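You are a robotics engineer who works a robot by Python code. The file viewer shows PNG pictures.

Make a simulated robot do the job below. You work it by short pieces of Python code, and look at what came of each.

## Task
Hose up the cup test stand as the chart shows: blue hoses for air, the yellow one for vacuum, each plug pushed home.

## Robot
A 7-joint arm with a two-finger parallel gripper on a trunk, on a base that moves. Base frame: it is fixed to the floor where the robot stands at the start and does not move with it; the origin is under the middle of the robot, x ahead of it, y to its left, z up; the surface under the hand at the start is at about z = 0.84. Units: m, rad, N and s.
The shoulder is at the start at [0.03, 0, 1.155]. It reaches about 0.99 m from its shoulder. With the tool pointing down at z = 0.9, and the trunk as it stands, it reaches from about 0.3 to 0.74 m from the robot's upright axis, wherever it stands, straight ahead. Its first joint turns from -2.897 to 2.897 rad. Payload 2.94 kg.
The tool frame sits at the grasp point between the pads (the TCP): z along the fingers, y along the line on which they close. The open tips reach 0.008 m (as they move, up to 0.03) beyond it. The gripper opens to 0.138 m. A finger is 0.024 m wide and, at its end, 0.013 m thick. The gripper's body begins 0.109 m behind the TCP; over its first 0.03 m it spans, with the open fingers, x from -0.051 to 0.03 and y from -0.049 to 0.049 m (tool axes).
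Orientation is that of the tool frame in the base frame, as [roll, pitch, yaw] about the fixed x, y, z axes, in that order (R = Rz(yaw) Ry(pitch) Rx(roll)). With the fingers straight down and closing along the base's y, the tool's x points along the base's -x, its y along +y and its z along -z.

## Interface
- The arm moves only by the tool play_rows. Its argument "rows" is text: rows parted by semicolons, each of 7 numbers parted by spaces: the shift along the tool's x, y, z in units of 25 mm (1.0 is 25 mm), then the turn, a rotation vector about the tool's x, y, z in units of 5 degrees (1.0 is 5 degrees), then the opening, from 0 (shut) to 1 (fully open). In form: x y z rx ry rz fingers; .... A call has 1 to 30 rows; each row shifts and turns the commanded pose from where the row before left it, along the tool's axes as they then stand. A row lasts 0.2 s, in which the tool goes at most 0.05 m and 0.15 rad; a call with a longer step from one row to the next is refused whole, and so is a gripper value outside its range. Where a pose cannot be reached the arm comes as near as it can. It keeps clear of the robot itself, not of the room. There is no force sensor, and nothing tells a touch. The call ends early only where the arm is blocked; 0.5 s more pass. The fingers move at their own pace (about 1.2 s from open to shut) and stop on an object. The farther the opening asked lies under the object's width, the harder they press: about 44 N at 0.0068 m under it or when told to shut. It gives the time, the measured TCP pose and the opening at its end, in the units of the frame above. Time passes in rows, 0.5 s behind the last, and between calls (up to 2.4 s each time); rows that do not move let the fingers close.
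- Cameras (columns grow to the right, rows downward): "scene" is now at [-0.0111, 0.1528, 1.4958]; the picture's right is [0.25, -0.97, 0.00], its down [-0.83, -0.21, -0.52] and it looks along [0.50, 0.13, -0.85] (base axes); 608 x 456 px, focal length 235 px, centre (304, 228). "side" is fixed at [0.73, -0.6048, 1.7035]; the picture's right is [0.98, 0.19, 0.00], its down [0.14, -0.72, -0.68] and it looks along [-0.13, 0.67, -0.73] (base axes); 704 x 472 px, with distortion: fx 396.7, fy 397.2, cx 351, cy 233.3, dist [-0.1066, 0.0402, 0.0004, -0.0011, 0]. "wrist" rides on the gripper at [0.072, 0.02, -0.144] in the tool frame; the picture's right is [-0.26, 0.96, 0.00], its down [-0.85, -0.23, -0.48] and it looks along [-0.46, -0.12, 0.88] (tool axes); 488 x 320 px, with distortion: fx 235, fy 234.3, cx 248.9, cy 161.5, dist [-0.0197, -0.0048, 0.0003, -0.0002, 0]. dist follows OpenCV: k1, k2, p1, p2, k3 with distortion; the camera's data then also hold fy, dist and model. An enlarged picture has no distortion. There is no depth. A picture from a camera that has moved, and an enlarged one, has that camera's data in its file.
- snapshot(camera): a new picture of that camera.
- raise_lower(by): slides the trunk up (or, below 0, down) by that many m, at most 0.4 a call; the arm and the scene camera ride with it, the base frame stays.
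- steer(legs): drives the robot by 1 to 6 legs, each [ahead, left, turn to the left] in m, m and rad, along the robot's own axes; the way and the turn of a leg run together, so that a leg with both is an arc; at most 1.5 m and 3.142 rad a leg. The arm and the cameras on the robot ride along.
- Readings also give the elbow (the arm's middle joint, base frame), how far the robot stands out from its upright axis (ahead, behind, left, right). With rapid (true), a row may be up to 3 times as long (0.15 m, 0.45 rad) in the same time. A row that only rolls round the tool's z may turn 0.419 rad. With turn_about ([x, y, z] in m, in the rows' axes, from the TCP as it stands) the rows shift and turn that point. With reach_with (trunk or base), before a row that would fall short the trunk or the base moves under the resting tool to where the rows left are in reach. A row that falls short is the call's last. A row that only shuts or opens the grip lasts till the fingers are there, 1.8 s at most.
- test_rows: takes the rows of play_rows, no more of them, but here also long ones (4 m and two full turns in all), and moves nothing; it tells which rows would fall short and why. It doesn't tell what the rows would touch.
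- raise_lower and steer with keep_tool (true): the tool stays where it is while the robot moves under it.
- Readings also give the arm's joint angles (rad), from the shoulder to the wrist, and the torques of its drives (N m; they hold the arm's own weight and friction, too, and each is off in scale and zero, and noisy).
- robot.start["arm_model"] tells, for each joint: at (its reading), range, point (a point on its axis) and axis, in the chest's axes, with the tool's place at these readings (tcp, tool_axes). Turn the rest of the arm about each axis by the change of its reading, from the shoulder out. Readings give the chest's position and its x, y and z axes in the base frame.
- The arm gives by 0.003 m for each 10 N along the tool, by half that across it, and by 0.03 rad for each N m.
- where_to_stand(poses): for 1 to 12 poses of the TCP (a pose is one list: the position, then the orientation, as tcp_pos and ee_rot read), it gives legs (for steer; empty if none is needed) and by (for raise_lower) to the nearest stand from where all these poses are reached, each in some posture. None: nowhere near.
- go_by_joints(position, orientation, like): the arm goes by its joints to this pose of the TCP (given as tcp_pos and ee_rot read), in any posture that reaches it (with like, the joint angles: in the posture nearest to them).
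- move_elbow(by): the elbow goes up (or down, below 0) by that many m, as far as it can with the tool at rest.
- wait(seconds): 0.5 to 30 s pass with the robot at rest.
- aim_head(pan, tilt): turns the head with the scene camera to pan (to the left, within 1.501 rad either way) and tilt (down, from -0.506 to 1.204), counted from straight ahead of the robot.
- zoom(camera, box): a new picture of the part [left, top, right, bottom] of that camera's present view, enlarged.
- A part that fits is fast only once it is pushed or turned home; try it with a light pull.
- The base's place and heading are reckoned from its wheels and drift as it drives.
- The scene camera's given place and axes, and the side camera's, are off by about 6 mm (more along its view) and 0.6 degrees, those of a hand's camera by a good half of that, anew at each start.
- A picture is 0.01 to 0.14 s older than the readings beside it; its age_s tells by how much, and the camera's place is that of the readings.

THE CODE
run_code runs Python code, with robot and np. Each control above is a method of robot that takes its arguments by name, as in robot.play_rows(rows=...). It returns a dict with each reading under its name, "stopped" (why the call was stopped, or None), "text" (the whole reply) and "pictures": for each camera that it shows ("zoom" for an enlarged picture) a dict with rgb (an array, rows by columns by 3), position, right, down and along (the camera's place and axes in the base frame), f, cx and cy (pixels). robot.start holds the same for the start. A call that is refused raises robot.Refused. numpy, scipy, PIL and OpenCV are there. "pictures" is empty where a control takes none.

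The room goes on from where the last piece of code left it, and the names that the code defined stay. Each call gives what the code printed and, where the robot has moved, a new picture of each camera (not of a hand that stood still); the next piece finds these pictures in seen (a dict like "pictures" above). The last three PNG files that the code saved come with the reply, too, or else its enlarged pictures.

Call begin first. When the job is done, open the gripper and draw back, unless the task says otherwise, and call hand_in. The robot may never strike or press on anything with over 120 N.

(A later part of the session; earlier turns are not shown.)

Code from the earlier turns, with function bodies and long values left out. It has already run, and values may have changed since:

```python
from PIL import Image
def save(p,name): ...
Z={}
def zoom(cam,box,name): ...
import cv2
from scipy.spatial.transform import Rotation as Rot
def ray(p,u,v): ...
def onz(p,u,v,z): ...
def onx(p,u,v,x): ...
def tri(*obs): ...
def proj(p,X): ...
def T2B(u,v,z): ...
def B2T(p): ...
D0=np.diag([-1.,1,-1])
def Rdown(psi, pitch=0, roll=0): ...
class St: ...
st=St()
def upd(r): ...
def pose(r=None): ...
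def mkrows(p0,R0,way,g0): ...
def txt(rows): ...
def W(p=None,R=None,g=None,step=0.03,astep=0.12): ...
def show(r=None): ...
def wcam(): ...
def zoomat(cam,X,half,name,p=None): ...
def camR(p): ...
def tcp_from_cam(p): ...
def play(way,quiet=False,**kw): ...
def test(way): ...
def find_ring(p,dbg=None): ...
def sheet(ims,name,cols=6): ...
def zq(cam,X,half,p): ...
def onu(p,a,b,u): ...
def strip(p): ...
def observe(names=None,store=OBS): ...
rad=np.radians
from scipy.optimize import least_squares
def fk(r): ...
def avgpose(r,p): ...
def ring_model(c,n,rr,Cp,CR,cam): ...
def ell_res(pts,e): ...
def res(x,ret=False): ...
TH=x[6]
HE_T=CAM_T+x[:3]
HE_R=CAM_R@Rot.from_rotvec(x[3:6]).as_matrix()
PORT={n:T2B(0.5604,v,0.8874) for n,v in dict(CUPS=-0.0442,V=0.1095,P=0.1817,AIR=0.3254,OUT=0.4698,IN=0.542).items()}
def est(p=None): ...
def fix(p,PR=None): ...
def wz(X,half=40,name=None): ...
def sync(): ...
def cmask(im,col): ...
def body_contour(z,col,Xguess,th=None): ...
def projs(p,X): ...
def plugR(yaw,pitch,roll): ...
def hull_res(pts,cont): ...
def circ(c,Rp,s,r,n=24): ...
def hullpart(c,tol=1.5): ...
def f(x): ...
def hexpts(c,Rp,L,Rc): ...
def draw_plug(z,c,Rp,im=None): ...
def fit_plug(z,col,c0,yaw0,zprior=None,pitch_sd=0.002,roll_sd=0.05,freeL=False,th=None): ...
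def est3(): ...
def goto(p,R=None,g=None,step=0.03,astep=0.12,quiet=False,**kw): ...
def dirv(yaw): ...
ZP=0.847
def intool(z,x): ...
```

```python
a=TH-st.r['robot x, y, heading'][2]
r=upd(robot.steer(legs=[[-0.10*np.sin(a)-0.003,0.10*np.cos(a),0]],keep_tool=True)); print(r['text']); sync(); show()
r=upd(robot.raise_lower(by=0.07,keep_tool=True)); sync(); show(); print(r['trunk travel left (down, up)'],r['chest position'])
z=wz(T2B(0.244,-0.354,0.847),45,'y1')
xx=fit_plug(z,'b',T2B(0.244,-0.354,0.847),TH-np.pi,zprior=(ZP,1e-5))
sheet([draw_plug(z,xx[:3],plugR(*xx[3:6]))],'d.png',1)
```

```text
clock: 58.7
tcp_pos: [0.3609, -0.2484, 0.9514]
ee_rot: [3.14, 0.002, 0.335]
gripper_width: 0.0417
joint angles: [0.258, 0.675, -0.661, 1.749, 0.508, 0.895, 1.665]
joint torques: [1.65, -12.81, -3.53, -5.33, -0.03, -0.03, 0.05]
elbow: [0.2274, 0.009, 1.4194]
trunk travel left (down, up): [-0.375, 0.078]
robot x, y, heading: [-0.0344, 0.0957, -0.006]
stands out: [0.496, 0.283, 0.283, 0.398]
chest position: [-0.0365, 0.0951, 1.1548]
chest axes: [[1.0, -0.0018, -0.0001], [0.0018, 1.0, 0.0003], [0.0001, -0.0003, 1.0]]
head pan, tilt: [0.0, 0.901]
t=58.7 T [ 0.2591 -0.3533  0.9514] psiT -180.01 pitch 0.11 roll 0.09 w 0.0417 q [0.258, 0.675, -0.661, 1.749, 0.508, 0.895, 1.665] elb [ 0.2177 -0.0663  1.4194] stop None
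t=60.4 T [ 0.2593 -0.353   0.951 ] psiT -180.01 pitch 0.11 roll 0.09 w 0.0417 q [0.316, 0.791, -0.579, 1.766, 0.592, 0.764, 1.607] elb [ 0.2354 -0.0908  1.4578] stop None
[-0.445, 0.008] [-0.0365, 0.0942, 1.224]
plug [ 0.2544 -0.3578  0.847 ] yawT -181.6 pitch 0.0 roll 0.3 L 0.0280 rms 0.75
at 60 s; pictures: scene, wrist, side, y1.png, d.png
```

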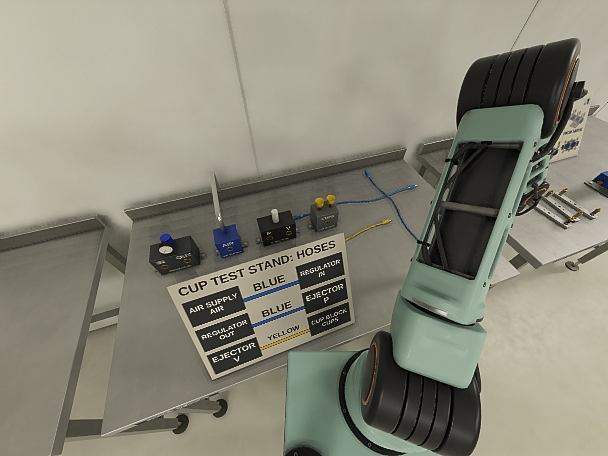

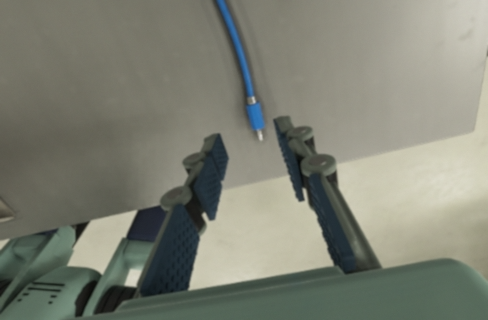

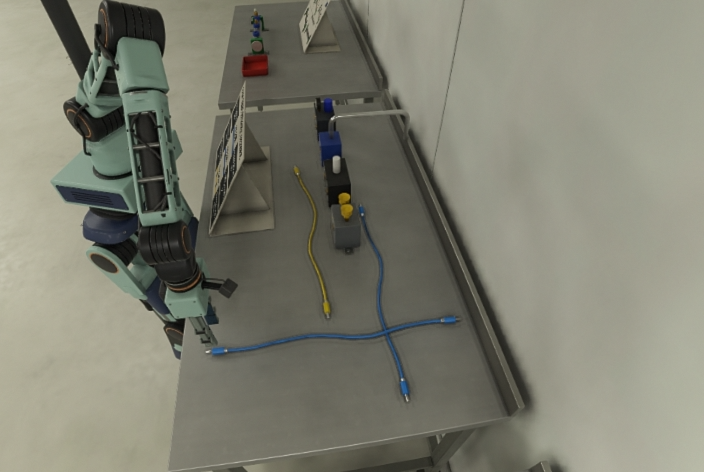

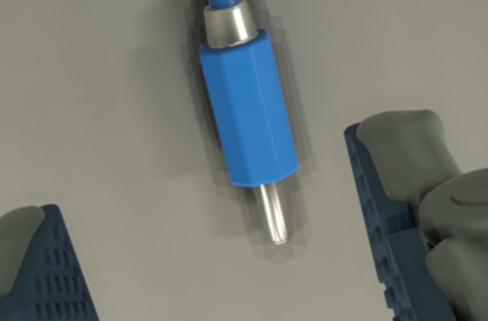

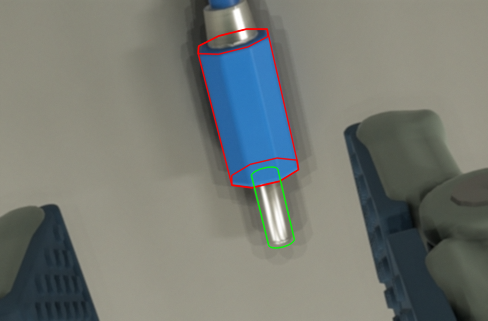

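```python
def servo(p,R,g=None,step=0.02,n=2,tolp=0.0009,tolr=0.004):
    # move so that the measured pose comes to (p,R); free air
    sync0=est3(); dp=st.cp-sync0[0]
    goto(np.array(p),R,g,step=step,quiet=True)
    for i in range(n):
        P,Rm=est3(); e=np.array(p)-P; er=Rot.from_matrix(R@Rm.T).as_rotvec()
        st.cp,st.cR=P,Rm
        if np.linalg.norm(e)<tolp and np.linalg.norm(er)<tolr: st.cp,st.cR=np.array(p,float),R; break
        goto(np.array(p),R,quiet=True)
def approach(col,c,yaw,gap=0.2,back=0.005,zp=None):
    zp=zp or ZP
    G=c-back*dirv(yaw)
    servo([G[0],G[1],zp+0.045],Rdown(yaw),gap)
    z=wz(c,50); x=fit_plug(z,col,c,yaw,zprior=(zp,1e-5),roll_sd=0.3)
    G=x[:3]-back*dirv(x[3])
    servo([G[0],G[1],zp+0.040],Rdown(x[3]),gap,n=1)
    goto([G[0],G[1],zp+0.0238],step=0.008,quiet=True)
    z=wz(x[:3],50,'pre'); x=fit_plug(z,col,x[:3],x[3],zprior=(zp,1e-5),roll_sd=0.3)
    print('in tool',intool(z,x),'tcp z',est3()[0][2],st.r['joint torques'])
    st.pre=(z,x); sheet([draw_plug(z,x[:3],plugR(*x[3:6]))],'d.png',1)
    return x
xx=approach('b',xx[:3],xx[3])
```

```text
plug [ 0.2546 -0.358   0.847 ] yawT -181.8 pitch -0.1 roll -2.1 L 0.0280 rms 0.77
plug [ 0.2544 -0.3579  0.847 ] yawT -181.8 pitch -0.3 roll -3.6 L 0.0280 rms 0.82
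in tool (array([-0.0053,  0.0004,  0.0242]), array([-0.9999, -0.0017,  0.0122])) tcp z 0.8713277224300016 [1.65, -15.17, -3.59, -4.0, 0.06, -0.11, 0.05]
at 64 s; pictures: scene, wrist, side, pre.png, d.png
```

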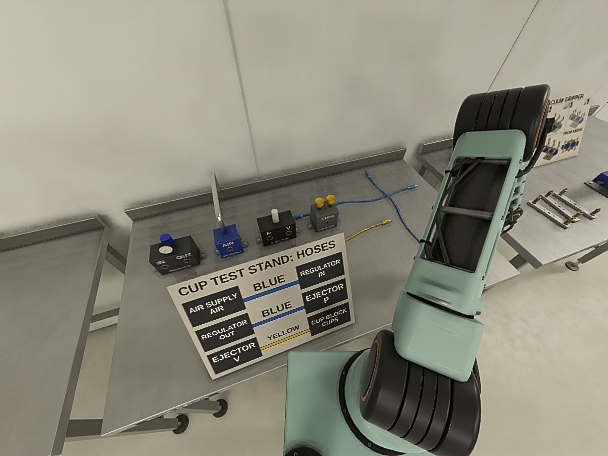

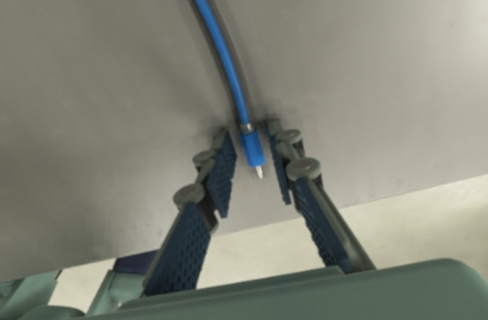

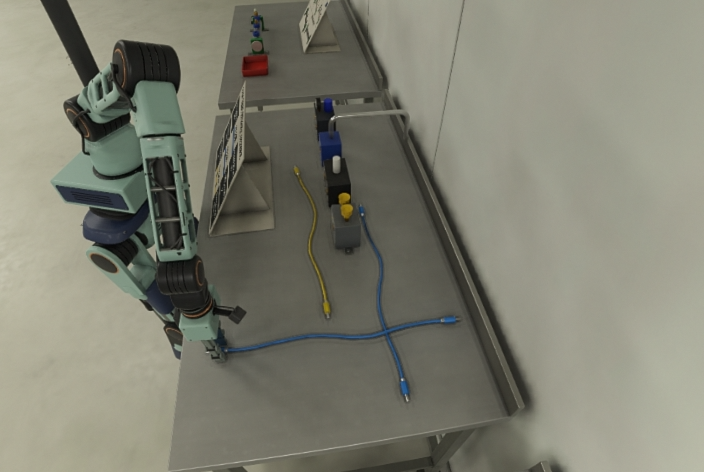

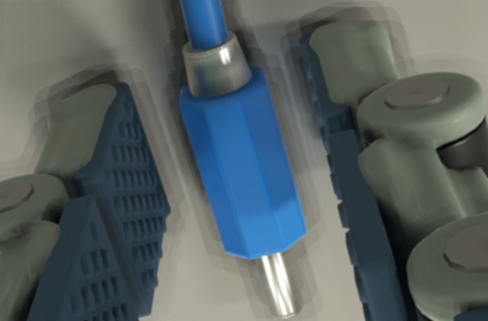

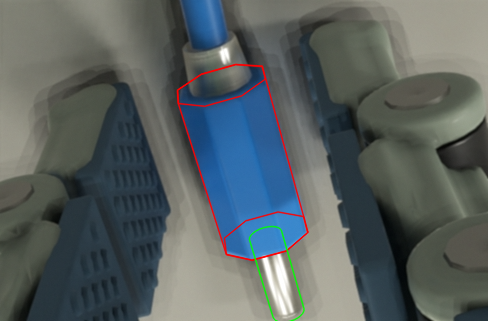

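```python
def hz(name=None,box=[202,118,306,186]):
    p=wcam(); z=robot.zoom(camera='wrist',box=box)['pictures']['zoom']; z=fix(z,est(p))
    if name: save(z,name+'.png'); Z[name]=z
    return z
def toolcam(z):
    q=dict(z); q.update(position=HE_T.copy(),right=HE_R[:,0],down=HE_R[:,1],along=HE_R[:,2]); return q
def draw_hand(z,c,pitch=0,yaw=0,im=None):
    # c: body centre in tool axes; plug axis along tool -x
    Rp=D0@plugR(yaw,pitch,0); return draw_plug(toolcam(z),np.array(c),Rp,im)
h0=hz()
goto(None,None,0.0); h1=hz()
C=intool(*st.pre)[0]; C[2]=0.0242
test([W(T2B(0.33,-0.35,1.1)),W(T2B(0.38,-0.3,1.3)),W(T2B(0.38,-0.2,1.4)),W(T2B(0.38,-0.2,1.42),Rdown(TH-rad(90))),W(None,Rdown(TH)),W(None,Rdown(TH+rad(90)))])
play([W(st.cp+[0,0,0.05],step=0.015),W(T2B(0.30,-0.355,1.1),step=0.02),W(T2B(0.34,-0.34,1.28),step=0.02)])
h2=hz()
sheet([h0['rgb'],h1['rgb'],h2['rgb'],draw_hand(h0,C),draw_hand(h1,C),draw_hand(h2,C)],'d.png',3)
```

```text
t=64.8 T [ 0.2595 -0.3576  0.8709] psiT -181.90 pitch 0.34 roll -0.03 w 0.014 q [0.384, 0.956, -0.492, 1.719, 0.686, 0.649, 1.576] elb [ 0.2512 -0.1275  1.4061] stop None
every row is in reach
t=70.1 T [ 0.3441 -0.3398  1.2787] psiT -181.90 pitch 0.34 roll -0.03 w 0.014 q [0.14, 0.541, -0.766, 1.166, 0.36, 1.573, 2.009] elb [ 0.1951 -0.026   1.5204] stop None
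at 70 s; pictures: scene, wrist, side, d.png
```

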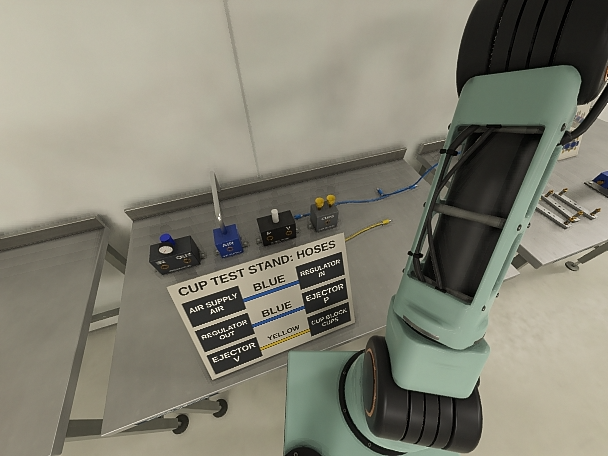

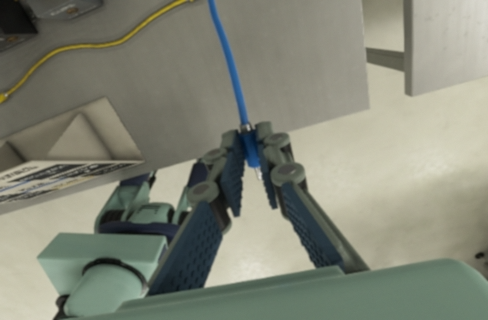

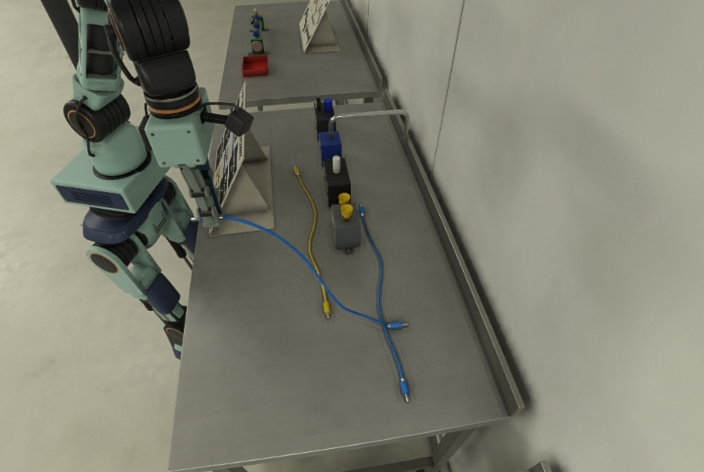

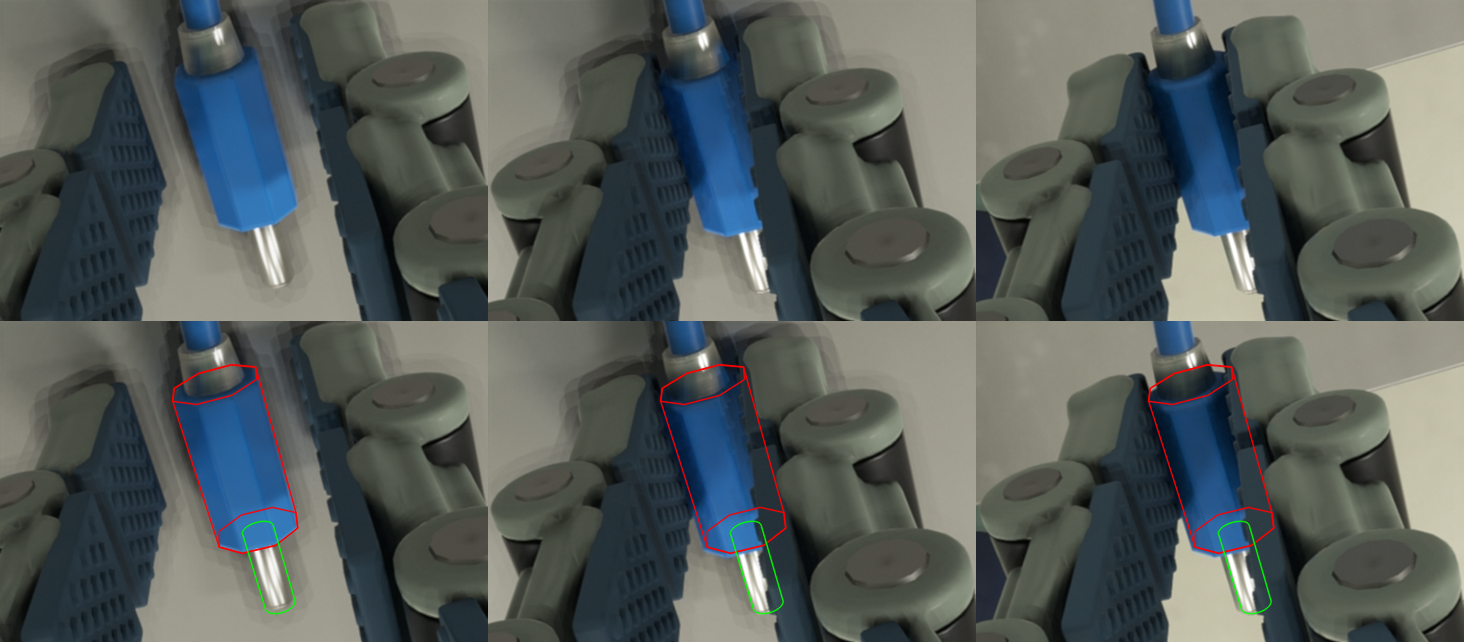

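```python
test([W(T2B(0.40,-0.28,1.33)),W(T2B(0.41,-0.22,1.37)),W(T2B(0.38,-0.18,1.42)),W(None,Rdown(TH-rad(90))),W(None,Rdown(TH)),W(None,Rdown(TH+rad(90)))])
play([W(T2B(0.38,-0.28,1.33),step=0.015),W(T2B(0.38,-0.2,1.40),step=0.015)])
```

```text
every row is in reach
t=73.4 T [ 0.3846 -0.2013  1.3993] psiT -181.90 pitch 0.34 roll -0.03 w 0.014 q [-0.161, 0.344, -0.768, 1.068, 0.239, 1.82, 2.321] elb [0.1632 0.0417 1.5558] stop None
at 73 s; pictures: scene, wrist, side
```

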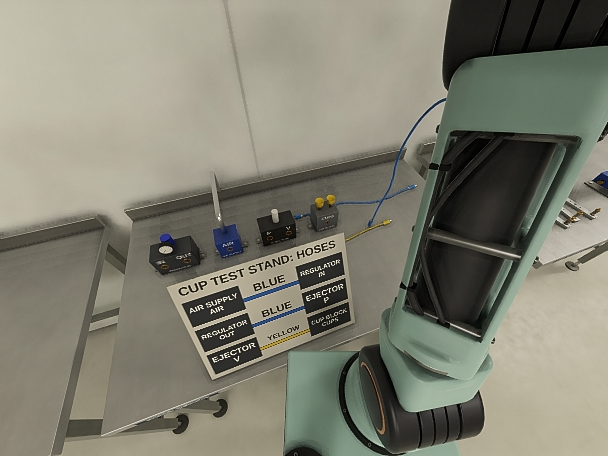

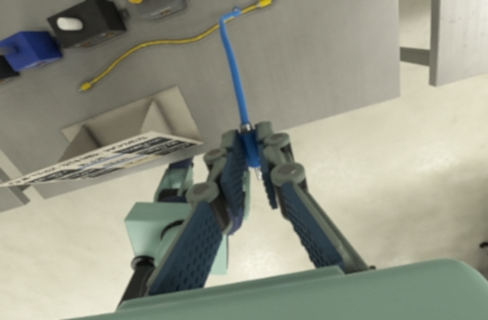

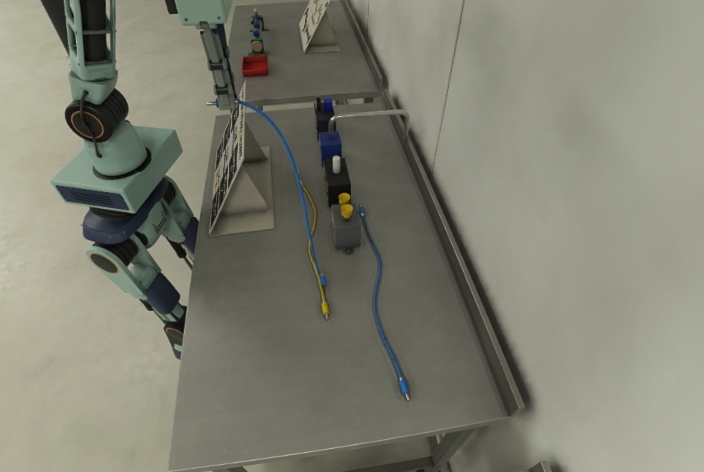

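```python
way=[W(T2B(0.37,-0.21,1.435),step=0.015),W(None,Rdown(TH-rad(90)),astep=0.08),W(None,Rdown(TH),astep=0.08),W(None,Rdown(TH+rad(80)),astep=0.08)]
test(way)
play(way); upd(robot.wait(seconds=2))
```

```text
every row is in reach
t=88.4 T [ 0.3744 -0.211   1.4331] psiT 80.06 pitch 0.17 roll 0.32 w 0.014 q [0.358, 0.319, -0.03, 0.906, 0.009, 1.922, -2.115] elb [ 0.1367 -0.0006  1.5524] stop None
at 90 s; pictures: scene, wrist, side
```

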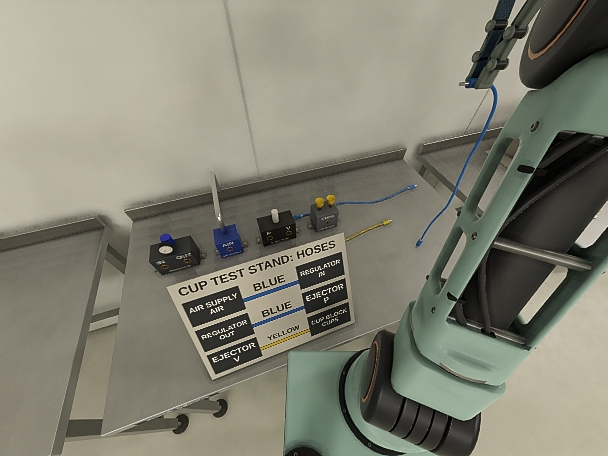

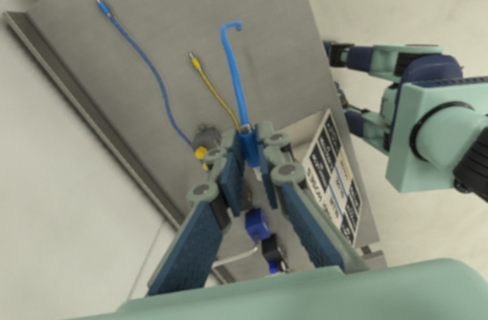

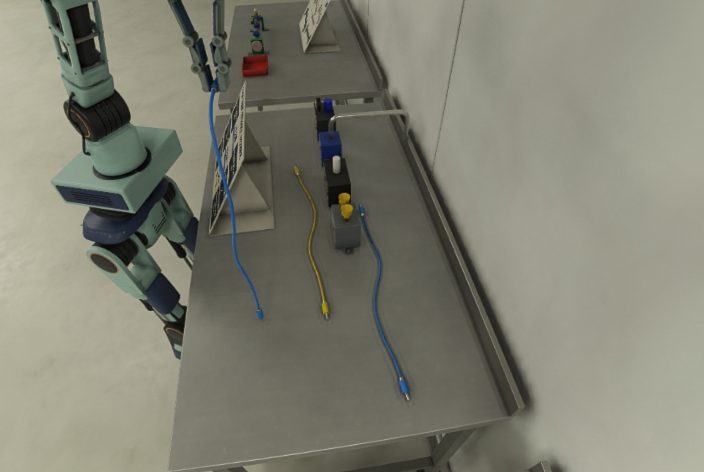

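```python
way=[W(T2B(0.425,-0.10,1.41),Rdown(TH+rad(88)),step=0.015),W(T2B(0.435,0.03,1.33),step=0.015),W(T2B(0.445,0.17,1.22),step=0.015),W(T2B(0.455,0.32,1.08),step=0.015)]
test(way); play(way)
zoom('side',[180,80,460,360],'y2')
```

```text
every row is in reach
t=100.5 T [0.4583 0.3177 1.0787] psiT 87.80 pitch -0.17 roll 0.61 w 0.014 q [-0.562, 0.48, 0.328, 1.754, -0.18, 0.946, -0.904] elb [0.2123 0.1478 1.5318] stop None
at 100 s; pictures: scene, wrist, side, y2.png
```

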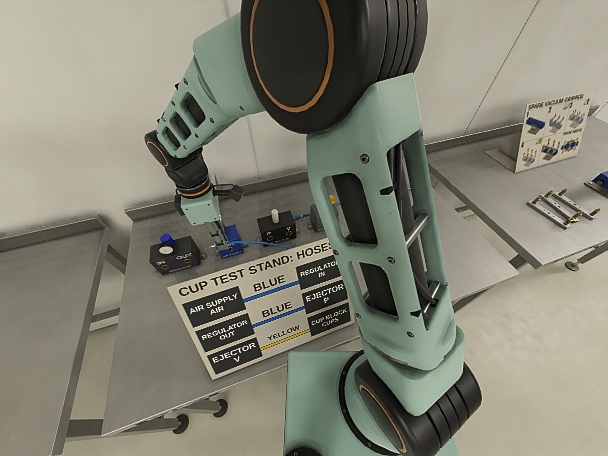

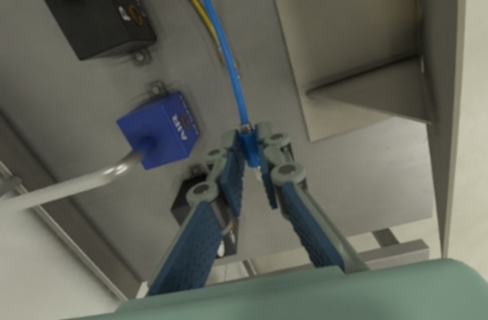

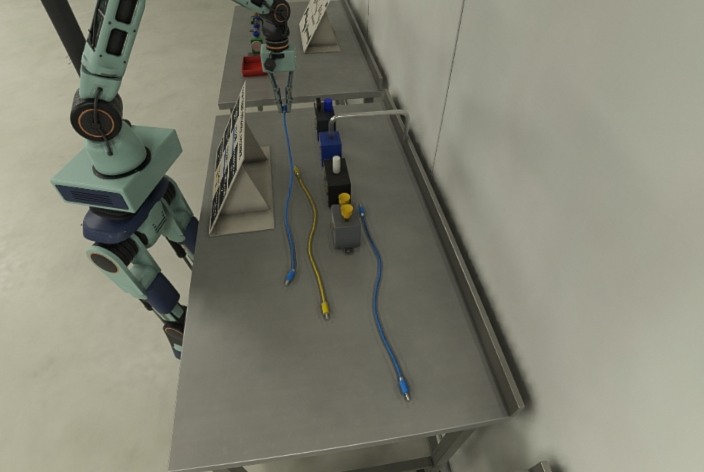

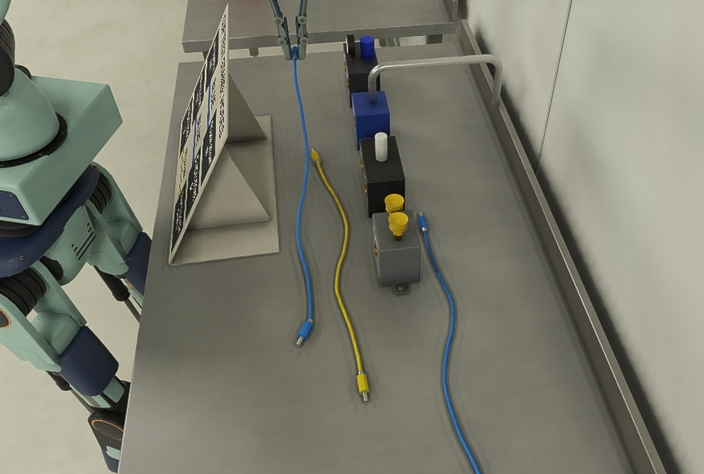

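```python
way=[W(T2B(0.46,0.45,1.0),Rdown(TH+rad(70)),step=0.015),W(T2B(0.465,0.53,0.96),Rdown(TH+rad(35)),step=0.015,astep=0.08),W(T2B(0.485,0.51,0.94),Rdown(TH),step=0.012,astep=0.08)]
test(way); play(way); sync()
zoom('side',[250,70,370,160],'y2')
wz(PORT['IN'],70,'y1')
```

```text
every row is in reach
t=106.2 T [0.489  0.5085 0.9377] psiT -0.61 pitch -0.40 roll 0.38 w 0.014 q [-1.086, 1.004, -0.038, 1.204, 0.049, 0.935, 0.71] elb [0.2608 0.3104 1.3907] stop None
at 106 s; pictures: scene, wrist, side, y2.png, y1.png
```

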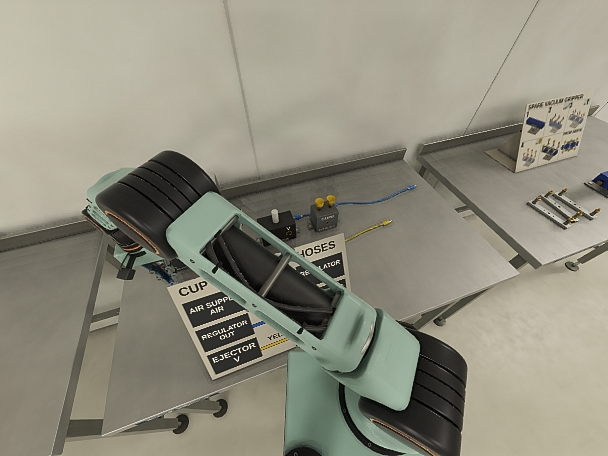

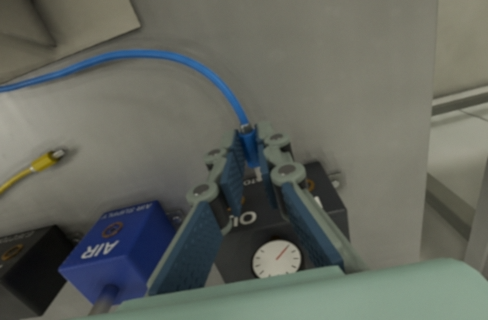

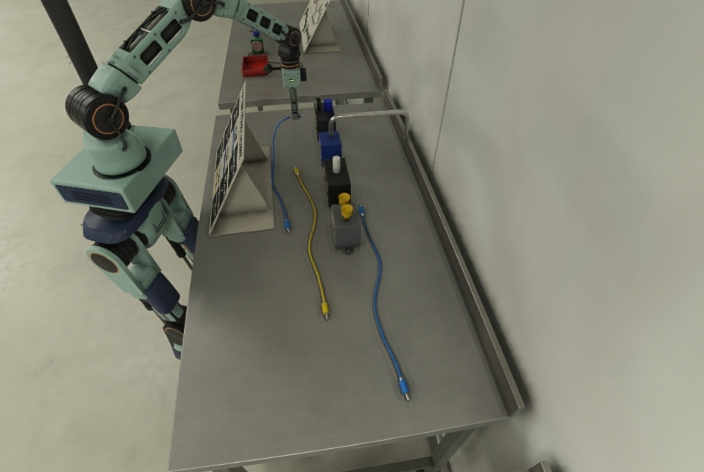

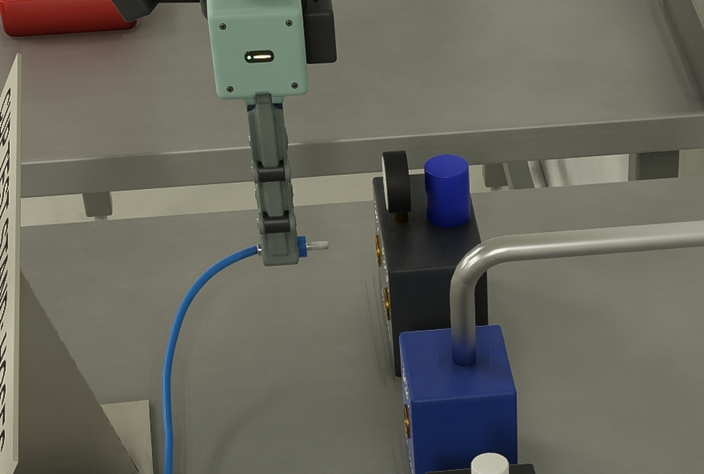

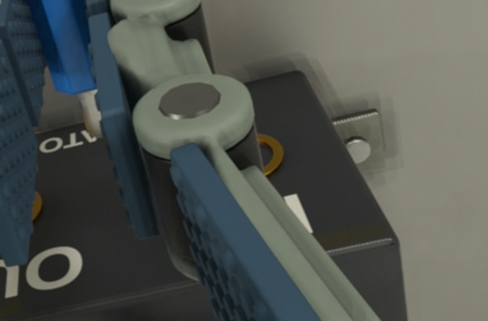

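```python
def ring_meas(n,z0=0.8874,dbg=None):
    p=wcam(); z=zq('wrist',PORT[n],40,fix(p))
    if z is None: return None
    z=fix(z,est3())
    try: f=find_ring(z,dbg)
    except Exception: return None
    if f is None or f[2]<0.97: return None
    X=onz(z,*f[0][0],z0)
    pts=ring_model(X,dirv(TH),0.0113,z['position'],np.array([z['right'],z['down'],z['along']]).T,z)
    maj=2*np.sqrt(2*np.linalg.eigvalsh(np.cov((pts-pts.mean(0)).T,bias=True))[1])
    print(n,B2T(X),'shift',(B2T(X)-B2T(PORT[n]))*1e3,'size ratio %.3f'%(f[0][1][1]/maj))
    return X
dbg=[]
for n in ['AIR','P']: ring_meas(n,dbg=dbg)
servo(T2B(0.50,0.545,0.92),Rdown(TH),step=0.01); show()
for n in ['OUT','AIR']: ring_meas(n,dbg=dbg)
servo(T2B(0.508,0.542,0.911),Rdown(TH),step=0.01); show()
for n in ['OUT','AIR']: ring_meas(n,dbg=dbg)
sheet(dbg,'d.png')
hz('h',[210,140,300,199]); zoomat('side',PORT['IN']-0.02*dirv(TH),40,'s')
```

```text
AIR [0.5593 0.3274 0.8874] shift [-1.1011  1.9635  0.    ] size ratio 0.989
P [0.5599 0.1832 0.8874] shift [-0.5389  1.4861  0.    ] size ratio 0.981
t=108.7 T [0.4999 0.5454 0.9196] psiT 0.02 pitch 0.11 roll -0.03 w 0.014 q [-1.117, 1.134, -0.04, 0.991, 0.04, 1.016, 0.742] elb [0.2708 0.3291 1.3487] stop None
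AIR [0.5599 0.328  0.8874] shift [-0.4999  2.6161  0.    ] size ratio 0.989
t=110.6 T [0.5078 0.5419 0.9119] psiT 0.02 pitch 0.11 roll -0.03 w 0.014 q [-1.105, 1.155, -0.038, 0.97, 0.04, 1.016, 0.731] elb [0.2727 0.3322 1.3398] stop None
AIR [0.5611 0.3271 0.8874] shift [0.7312 1.6801 0.    ] size ratio 0.994
at 111 s; pictures: scene, wrist, side, d.png, h.png, s.png
```

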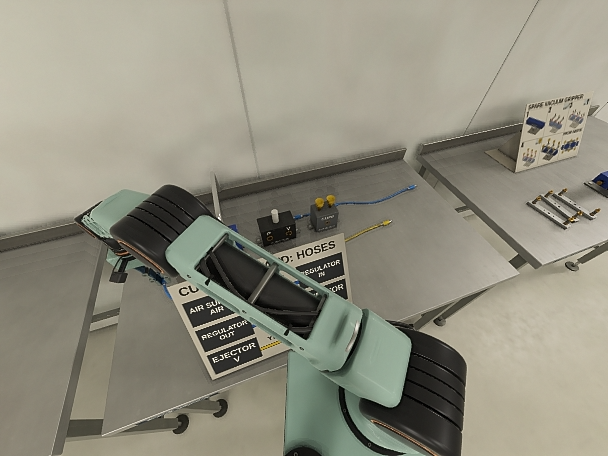

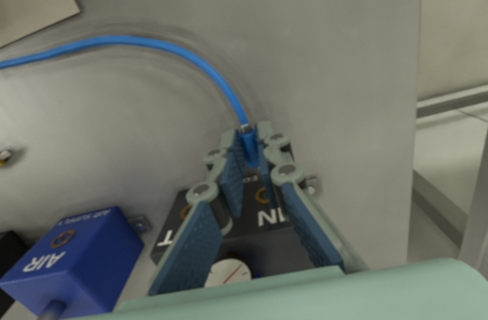

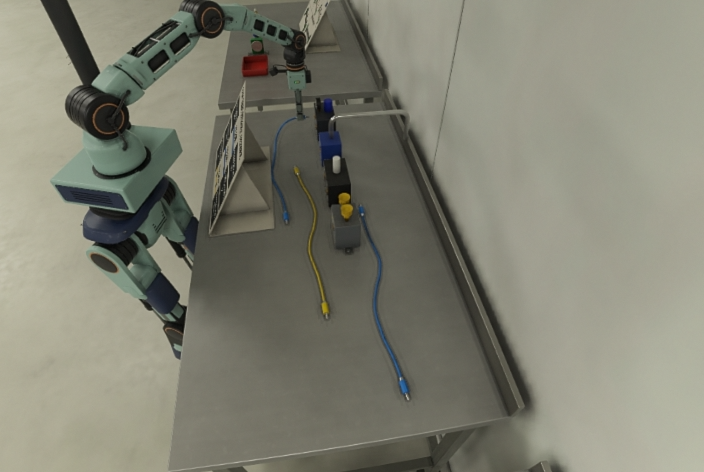

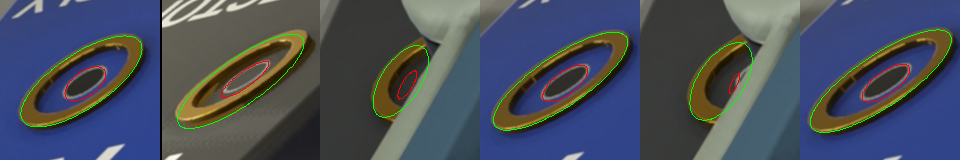

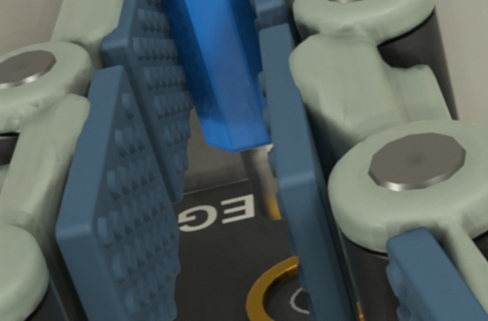

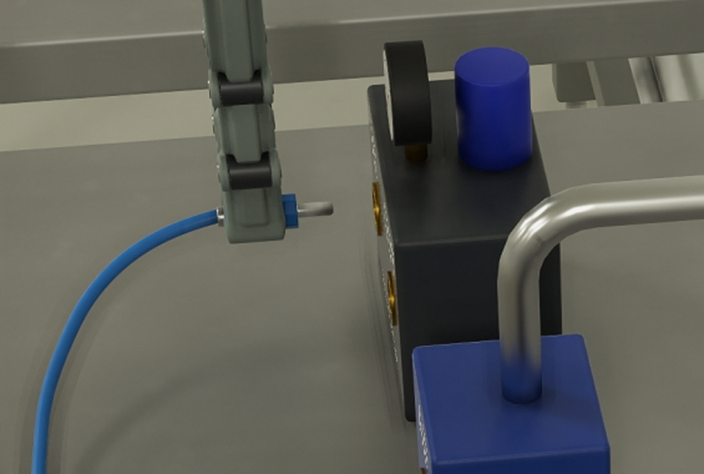

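```python
for n in PORT: PORT[n]=PORT[n]+T2B(-0.0003,0.002,0)
def pl(im,P,col,cl=True): cv2.polylines(im,[np.round(np.array(P)*16).astype(np.int32)],cl,col,1,cv2.LINE_AA,4)
def ringpts(z,X,r,n=48): return projs(z,circ(np.array(X),plugR(TH,0,0),0,r,n))
def draw_ring(z,X,im=None):
    im=z['rgb'].copy() if im is None else im
    pl(im,ringpts(z,X,0.0113),(0,255,255)); pl(im,ringpts(z,X,0.0085),(0,255,255)); pl(im,ringpts(z,X+0.001*dirv(TH),0.004),(255,0,255)); return im
def omask(im):
    hsv=cv2.cvtColor(im,cv2.COLOR_RGB2HSV)
    return ((hsv[...,0]>=12)&(hsv[...,0]<=24)&(hsv[...,1]>130)&(hsv[...,2]>50))
def ring_partial(z,X0):
    m=omask(z['rgb']); ys,xs=np.nonzero(m); c=proj(z,X0); s=np.ptp(ringpts(z,X0,0.0113),axis=0).max()
    k=np.hypot(xs-c[0],ys-c[1])<0.75*s; xs,ys=xs[k],ys[k]
    d=np.outer((xs-z['cx'])/z['f'],z['right'])+np.outer((ys-z['cy'])/z['f'],z['down'])+z['along']; n=dirv(TH)
    Q=z['position']+d*(((X0-z['position'])@n)/(d@n))[:,None]
    a=np.c_[(Q-X0)@dirv(TH+np.pi/2),(Q-X0)[:,2]]*1e3
    def cost(o):
        r=np.linalg.norm(a-o,axis=1); return np.minimum(np.maximum(np.abs(r-9.8)-1.0,0),1.0)**2@np.ones(len(r))
    g=np.arange(-5,5.01,0.25); best=min(((cost(np.array([i,j])),i,j) for i in g for j in g))
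    from scipy.optimize import minimize
    o=minimize(cost,best[1:],method='Nelder-Mead').x
    return X0+o[0]*1e-3*dirv(TH+np.pi/2)+[0,0,o[1]*1e-3],len(xs)
def side_shift(z,sh):
    q=dict(z); q['cx']=z['cx']+sh[0]; q['cy']=z['cy']+sh[1]; return q
def look(n,C,pitch=0):
    h=hz(None,[215,148,305,207]); P,R=est3(); h=fix(h,(P,R))
    X,k=ring_partial(h,PORT[n]); print('wrist: ring on plane',B2T(X),'off',(B2T(X)-B2T(PORT[n]))*1e3,k)
    im=draw_hand(h,C,pitch,im=draw_ring(h,X))
    s=zq('side',PORT[n]-0.012*dirv(TH),30,robot.snapshot(camera='side')['pictures']['side'])
    tip=P+R@(np.array(C)+D0@plugR(0,pitch,0)@[0.030,0,0]); print('tip',B2T(tip),'port-tip',(B2T(PORT[n])-B2T(tip))*1e3)
    st.look=(h,s,P,R,X,tip)
    Image.fromarray(cv2.resize(im,None,fx=2,fy=2,interpolation=cv2.INTER_CUBIC)).save('h.png'); save(s,'s.png')
    print('side pred ring',proj(s,PORT[n]),'tip',proj(s,tip),'f',s['f'])
C=np.array([-0.0055,-0.0004,0.0242])
look('IN',C)
```

```text
wrist: ring on plane [0.5601 0.543  0.8886] off [ 0.     -1.0459  1.1567] 2146
tip [0.5428 0.5411 0.8886] port-tip [17.3079  2.9039 -1.1761]
side pred ring [389.0677 235.4855] tip [337.9495 241.0921] f 4523.4
at 111 s; pictures: h.png, s.png
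```

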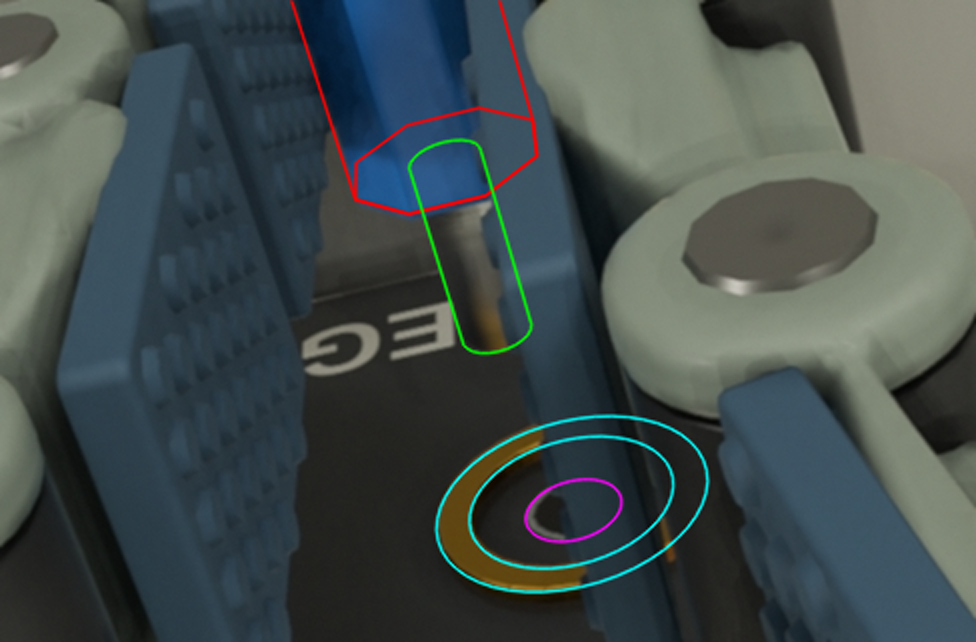

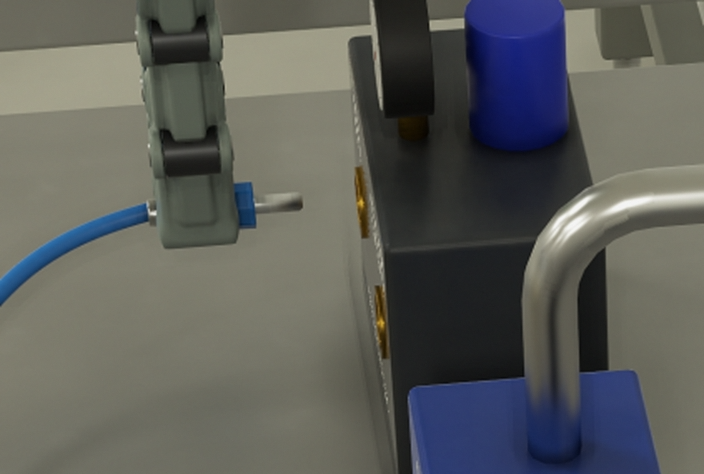

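```python
def rel(tip_px,ring_px):
    h,s,P,R,X,tip=st.look; o=h['position']; d=(X-o)/np.linalg.norm(X-o); t0=np.linalg.norm(X-o)
    obs=np.array(ring_px,float)-tip_px
    sol=least_squares(lambda t:(proj(s,o+d*t[0])-proj(s,tip)-obs)*[0.5,1],[t0]); Y=o+d*sol.x[0]
    D=B2T(Y)-B2T(tip); print('port',B2T(Y),'port-tip mm',D*1e3,'res',sol.fun); return D,Y
D,Y=rel((302,201.5),(359,202.5))
for n in PORT: PORT[n]=PORT[n]+T2B(0.0016,0,-0.0022)
def nudge(du,dv,dz,step=0.004,quiet=False):
    return goto(st.cp+T2B(du,dv,dz),step=step,quiet=quiet)
nudge(D[0]-0.006,D[1],D[2])
look('IN',C)
```

```text
port [0.5622 0.5426 0.8856] port-tip mm [19.4424  1.5537 -2.9473] res [ 0.5825 -0.2623]
t=111.8 T [0.521  0.5424 0.9082] psiT 0.02 pitch -0.00 roll -0.15 w 0.014 q [-1.091, 1.206, -0.038, 0.878, 0.04, 1.059, 0.719] elb [0.2798 0.329  1.3215] stop None
wrist: ring on plane [0.5617 0.5419 0.8849] off [ 0.     -2.1124 -0.3441] 2629
tip [0.5571 0.5418 0.8841] port-tip [4.6017 2.1728 1.1135]
side pred ring [389.9616 235.9152] tip [377.1195 243.3866] f 4504.4
at 112 s; pictures: scene, wrist, side, h.png, s.png
```

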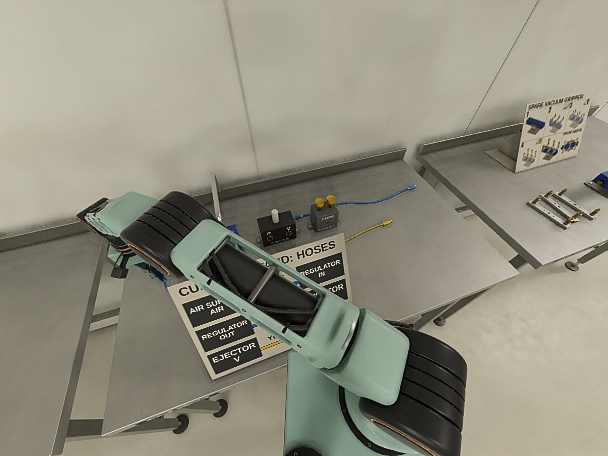

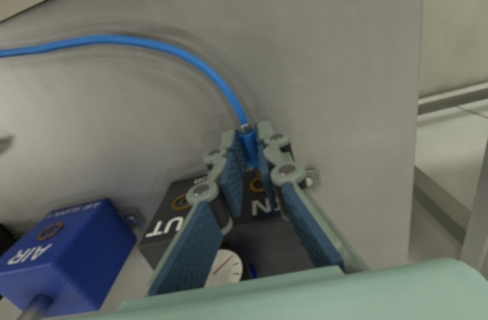

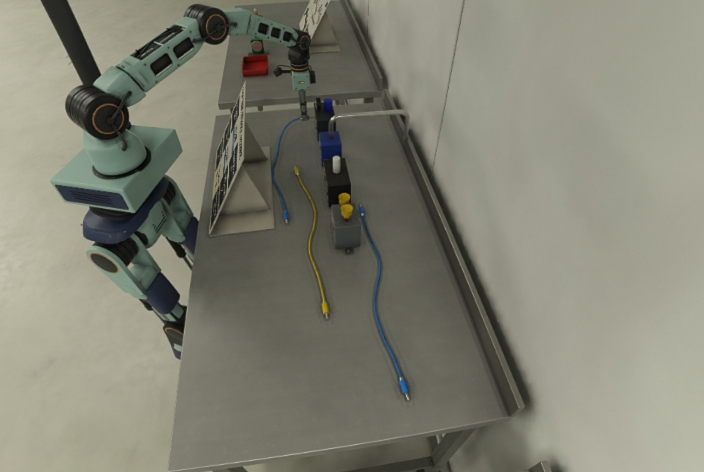

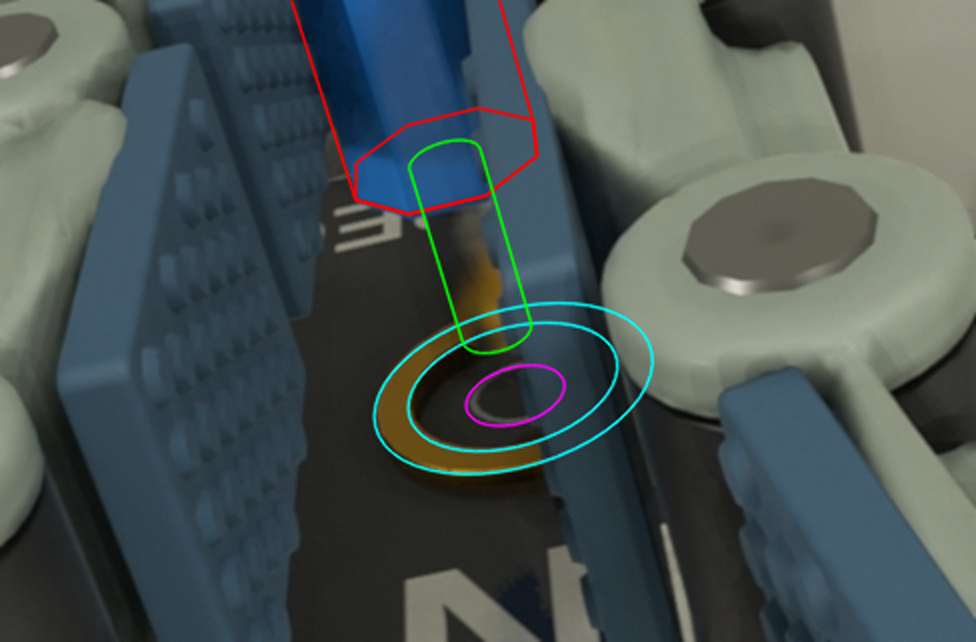

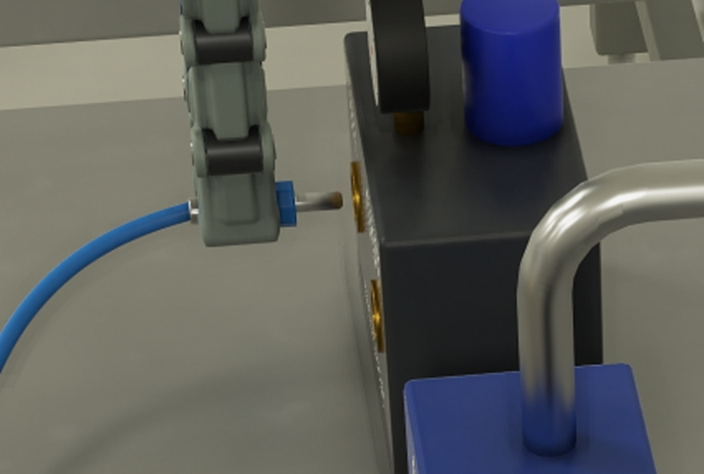

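```python
D,Y=rel((342,200),(355,197.5))
def jac(r):
    q=np.array(r['joint angles']); J=np.zeros((6,7)); p0,R0=fk(r)
    for i in range(7):
        rr=dict(r); qq=q.copy(); qq[i]+=1e-5; rr['joint angles']=qq; p,R=fk(rr)
        J[:3,i]=(p-p0)/1e-5; J[3:,i]=Rot.from_matrix(R@R0.T).as_rotvec()/1e-5
    return J
def force(r,t0):
    J=jac(r)[:3]; w=np.array([1/0.4,1/0.5,1/0.4,1/0.4,1/0.1,1/0.1,1/0.1])
    F=np.linalg.lstsq(J.T*w[:,None],(np.array(r['joint torques'])-t0)*w,rcond=None)[0]; return B2T(F)
def push(steps,base=None):
    if base is None: st.base=(est3()[0],st.cp.copy(),np.array(st.r['joint torques']))
    P0,c0,t0=st.base
    for d in steps:
        nudge(d*1e-3,0,0,step=0.003,quiet=True); P,R=est3()
        F=force(st.r,t0)
        print('cmd %.1f'%(B2T(st.cp-c0)[0]*1e3),'moved',np.round(B2T(P-P0)*1e3,1),'F',np.round(F,1),'rot',np.round(np.degrees(B2T(Rot.from_matrix(R@st.cR.T).as_rotvec())),2),st.r['gripper_width'])
        if np.linalg.norm(F)>32: print('force limit'); break
nudge(0,D[1],D[2],quiet=True)
push([3,3,3,3,3,3])
def look2(n,C):
    h=hz(None,[205,120,305,186]); im=draw_hand(h,C)
    s=zq('side',PORT[n]-0.022*dirv(TH)+[0,0,0.008],30,robot.snapshot(camera='side')['pictures']['side'])
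    Image.fromarray(cv2.resize(im,None,fx=1.5,fy=1.5,interpolation=cv2.INTER_CUBIC)).save('h.png'); save(s,'s.png')
look2('IN',C)
```

```text
port [0.5618 0.5419 0.8847] port-tip mm [4.7327 0.0371 0.5695] res [ 0.4521 -0.1827]
cmd 3.0 moved [ 3.  -1.2  0.4] F [-0.1 -0.1 -0.5] rot [-0.08  0.03  0.03] 0.014
cmd 6.0 moved [ 5.7 -1.1 -0.3] F [ 0.1 -0.  -0.3] rot [-0.17  0.06  0.05] 0.014
cmd 9.0 moved [ 8.9 -0.7  0.9] F [ 0.  -0.1 -0.2] rot [-0.17  0.07  0.01] 0.014
cmd 12.0 moved [11.3 -0.6  0.9] F [ 3.2  0.6 -0.4] rot [-0.17  0.2  -0.01] 0.014
cmd 15.0 moved [14.  -1.3  1.1] F [ 3.3 -0.2 -1.1] rot [-0.14  0.2  -0.01] 0.014
cmd 18.0 moved [15.5 -0.   0.7] F [ 4.4  0.8 -0.6] rot [-0.18  0.27 -0.05] 0.014
at 115 s; pictures: scene, wrist, side, h.png, s.png
```

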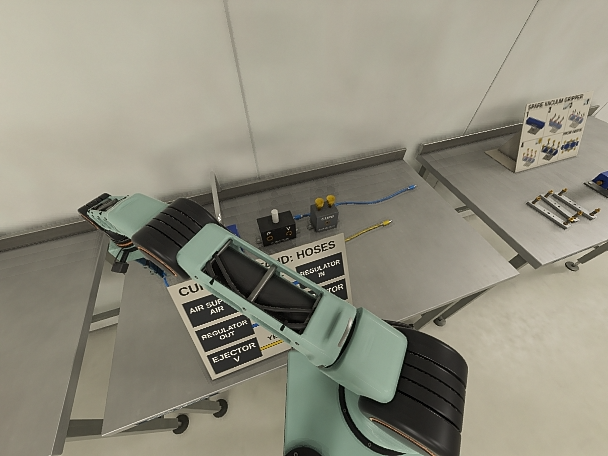

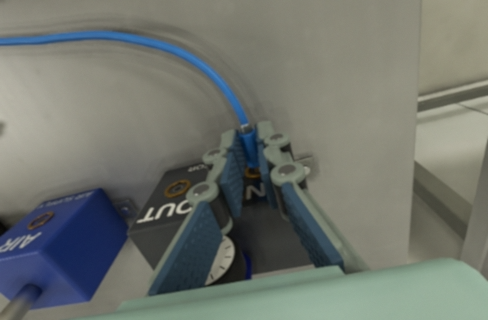

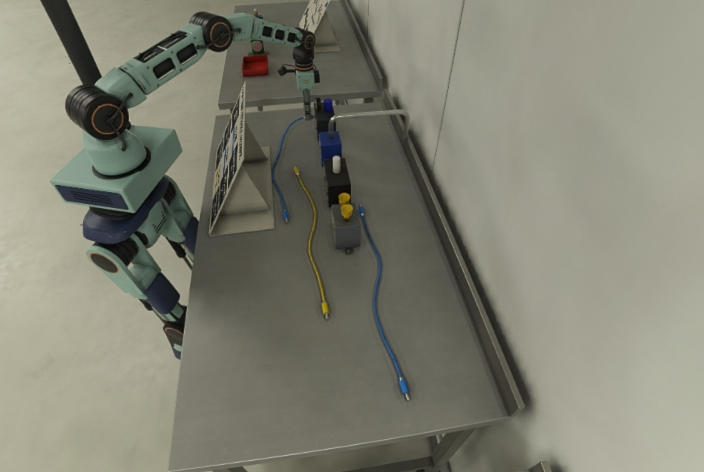

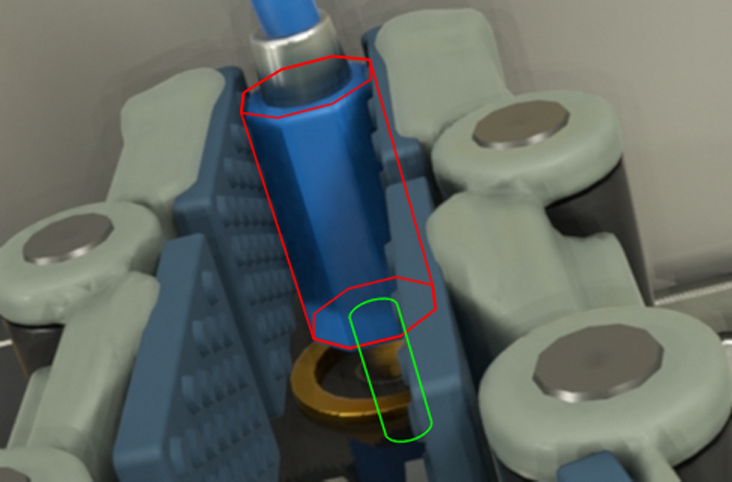

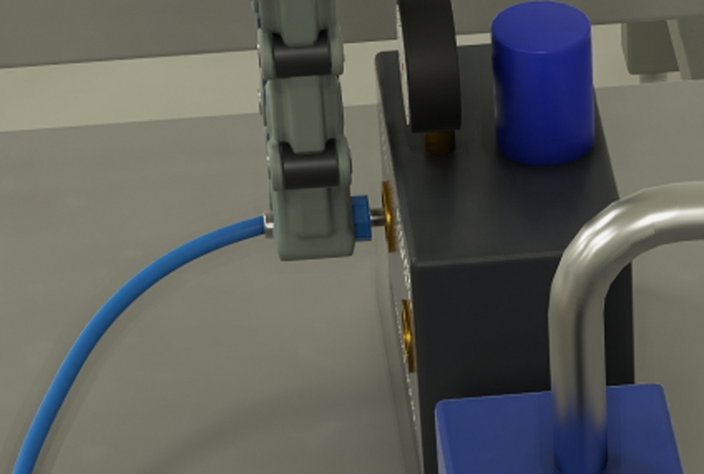

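```python
push([2,2,2,2,2,2],base=1)
look2('IN',C)
```

```text
cmd 20.0 moved [15.7 -0.4  0.3] F [ 6.1  0.2 -0.7] rot [-0.2   0.42 -0.02] 0.014
cmd 22.0 moved [16.6 -0.7  0.4] F [ 8.2  0.9 -0.9] rot [-0.22  0.63 -0.08] 0.014
cmd 24.0 moved [17.2 -0.4  1.2] F [10.2  0.7 -1.3] rot [-0.21  0.72 -0.1 ] 0.014
cmd 26.0 moved [20.9 -0.6  0.5] F [ 9.4  1.  -1.3] rot [-0.22  0.75 -0.1 ] 0.014
cmd 28.0 moved [22.2 -0.3  0.8] F [11.1  0.6 -1.1] rot [-0.18  0.8  -0.01] 0.014
cmd 30.0 moved [21.7 -0.5  1.1] F [14.   1.7 -1.4] rot [-0.31  1.03 -0.09] 0.014
at 118 s; pictures: scene, wrist, side, h.png, s.png
```

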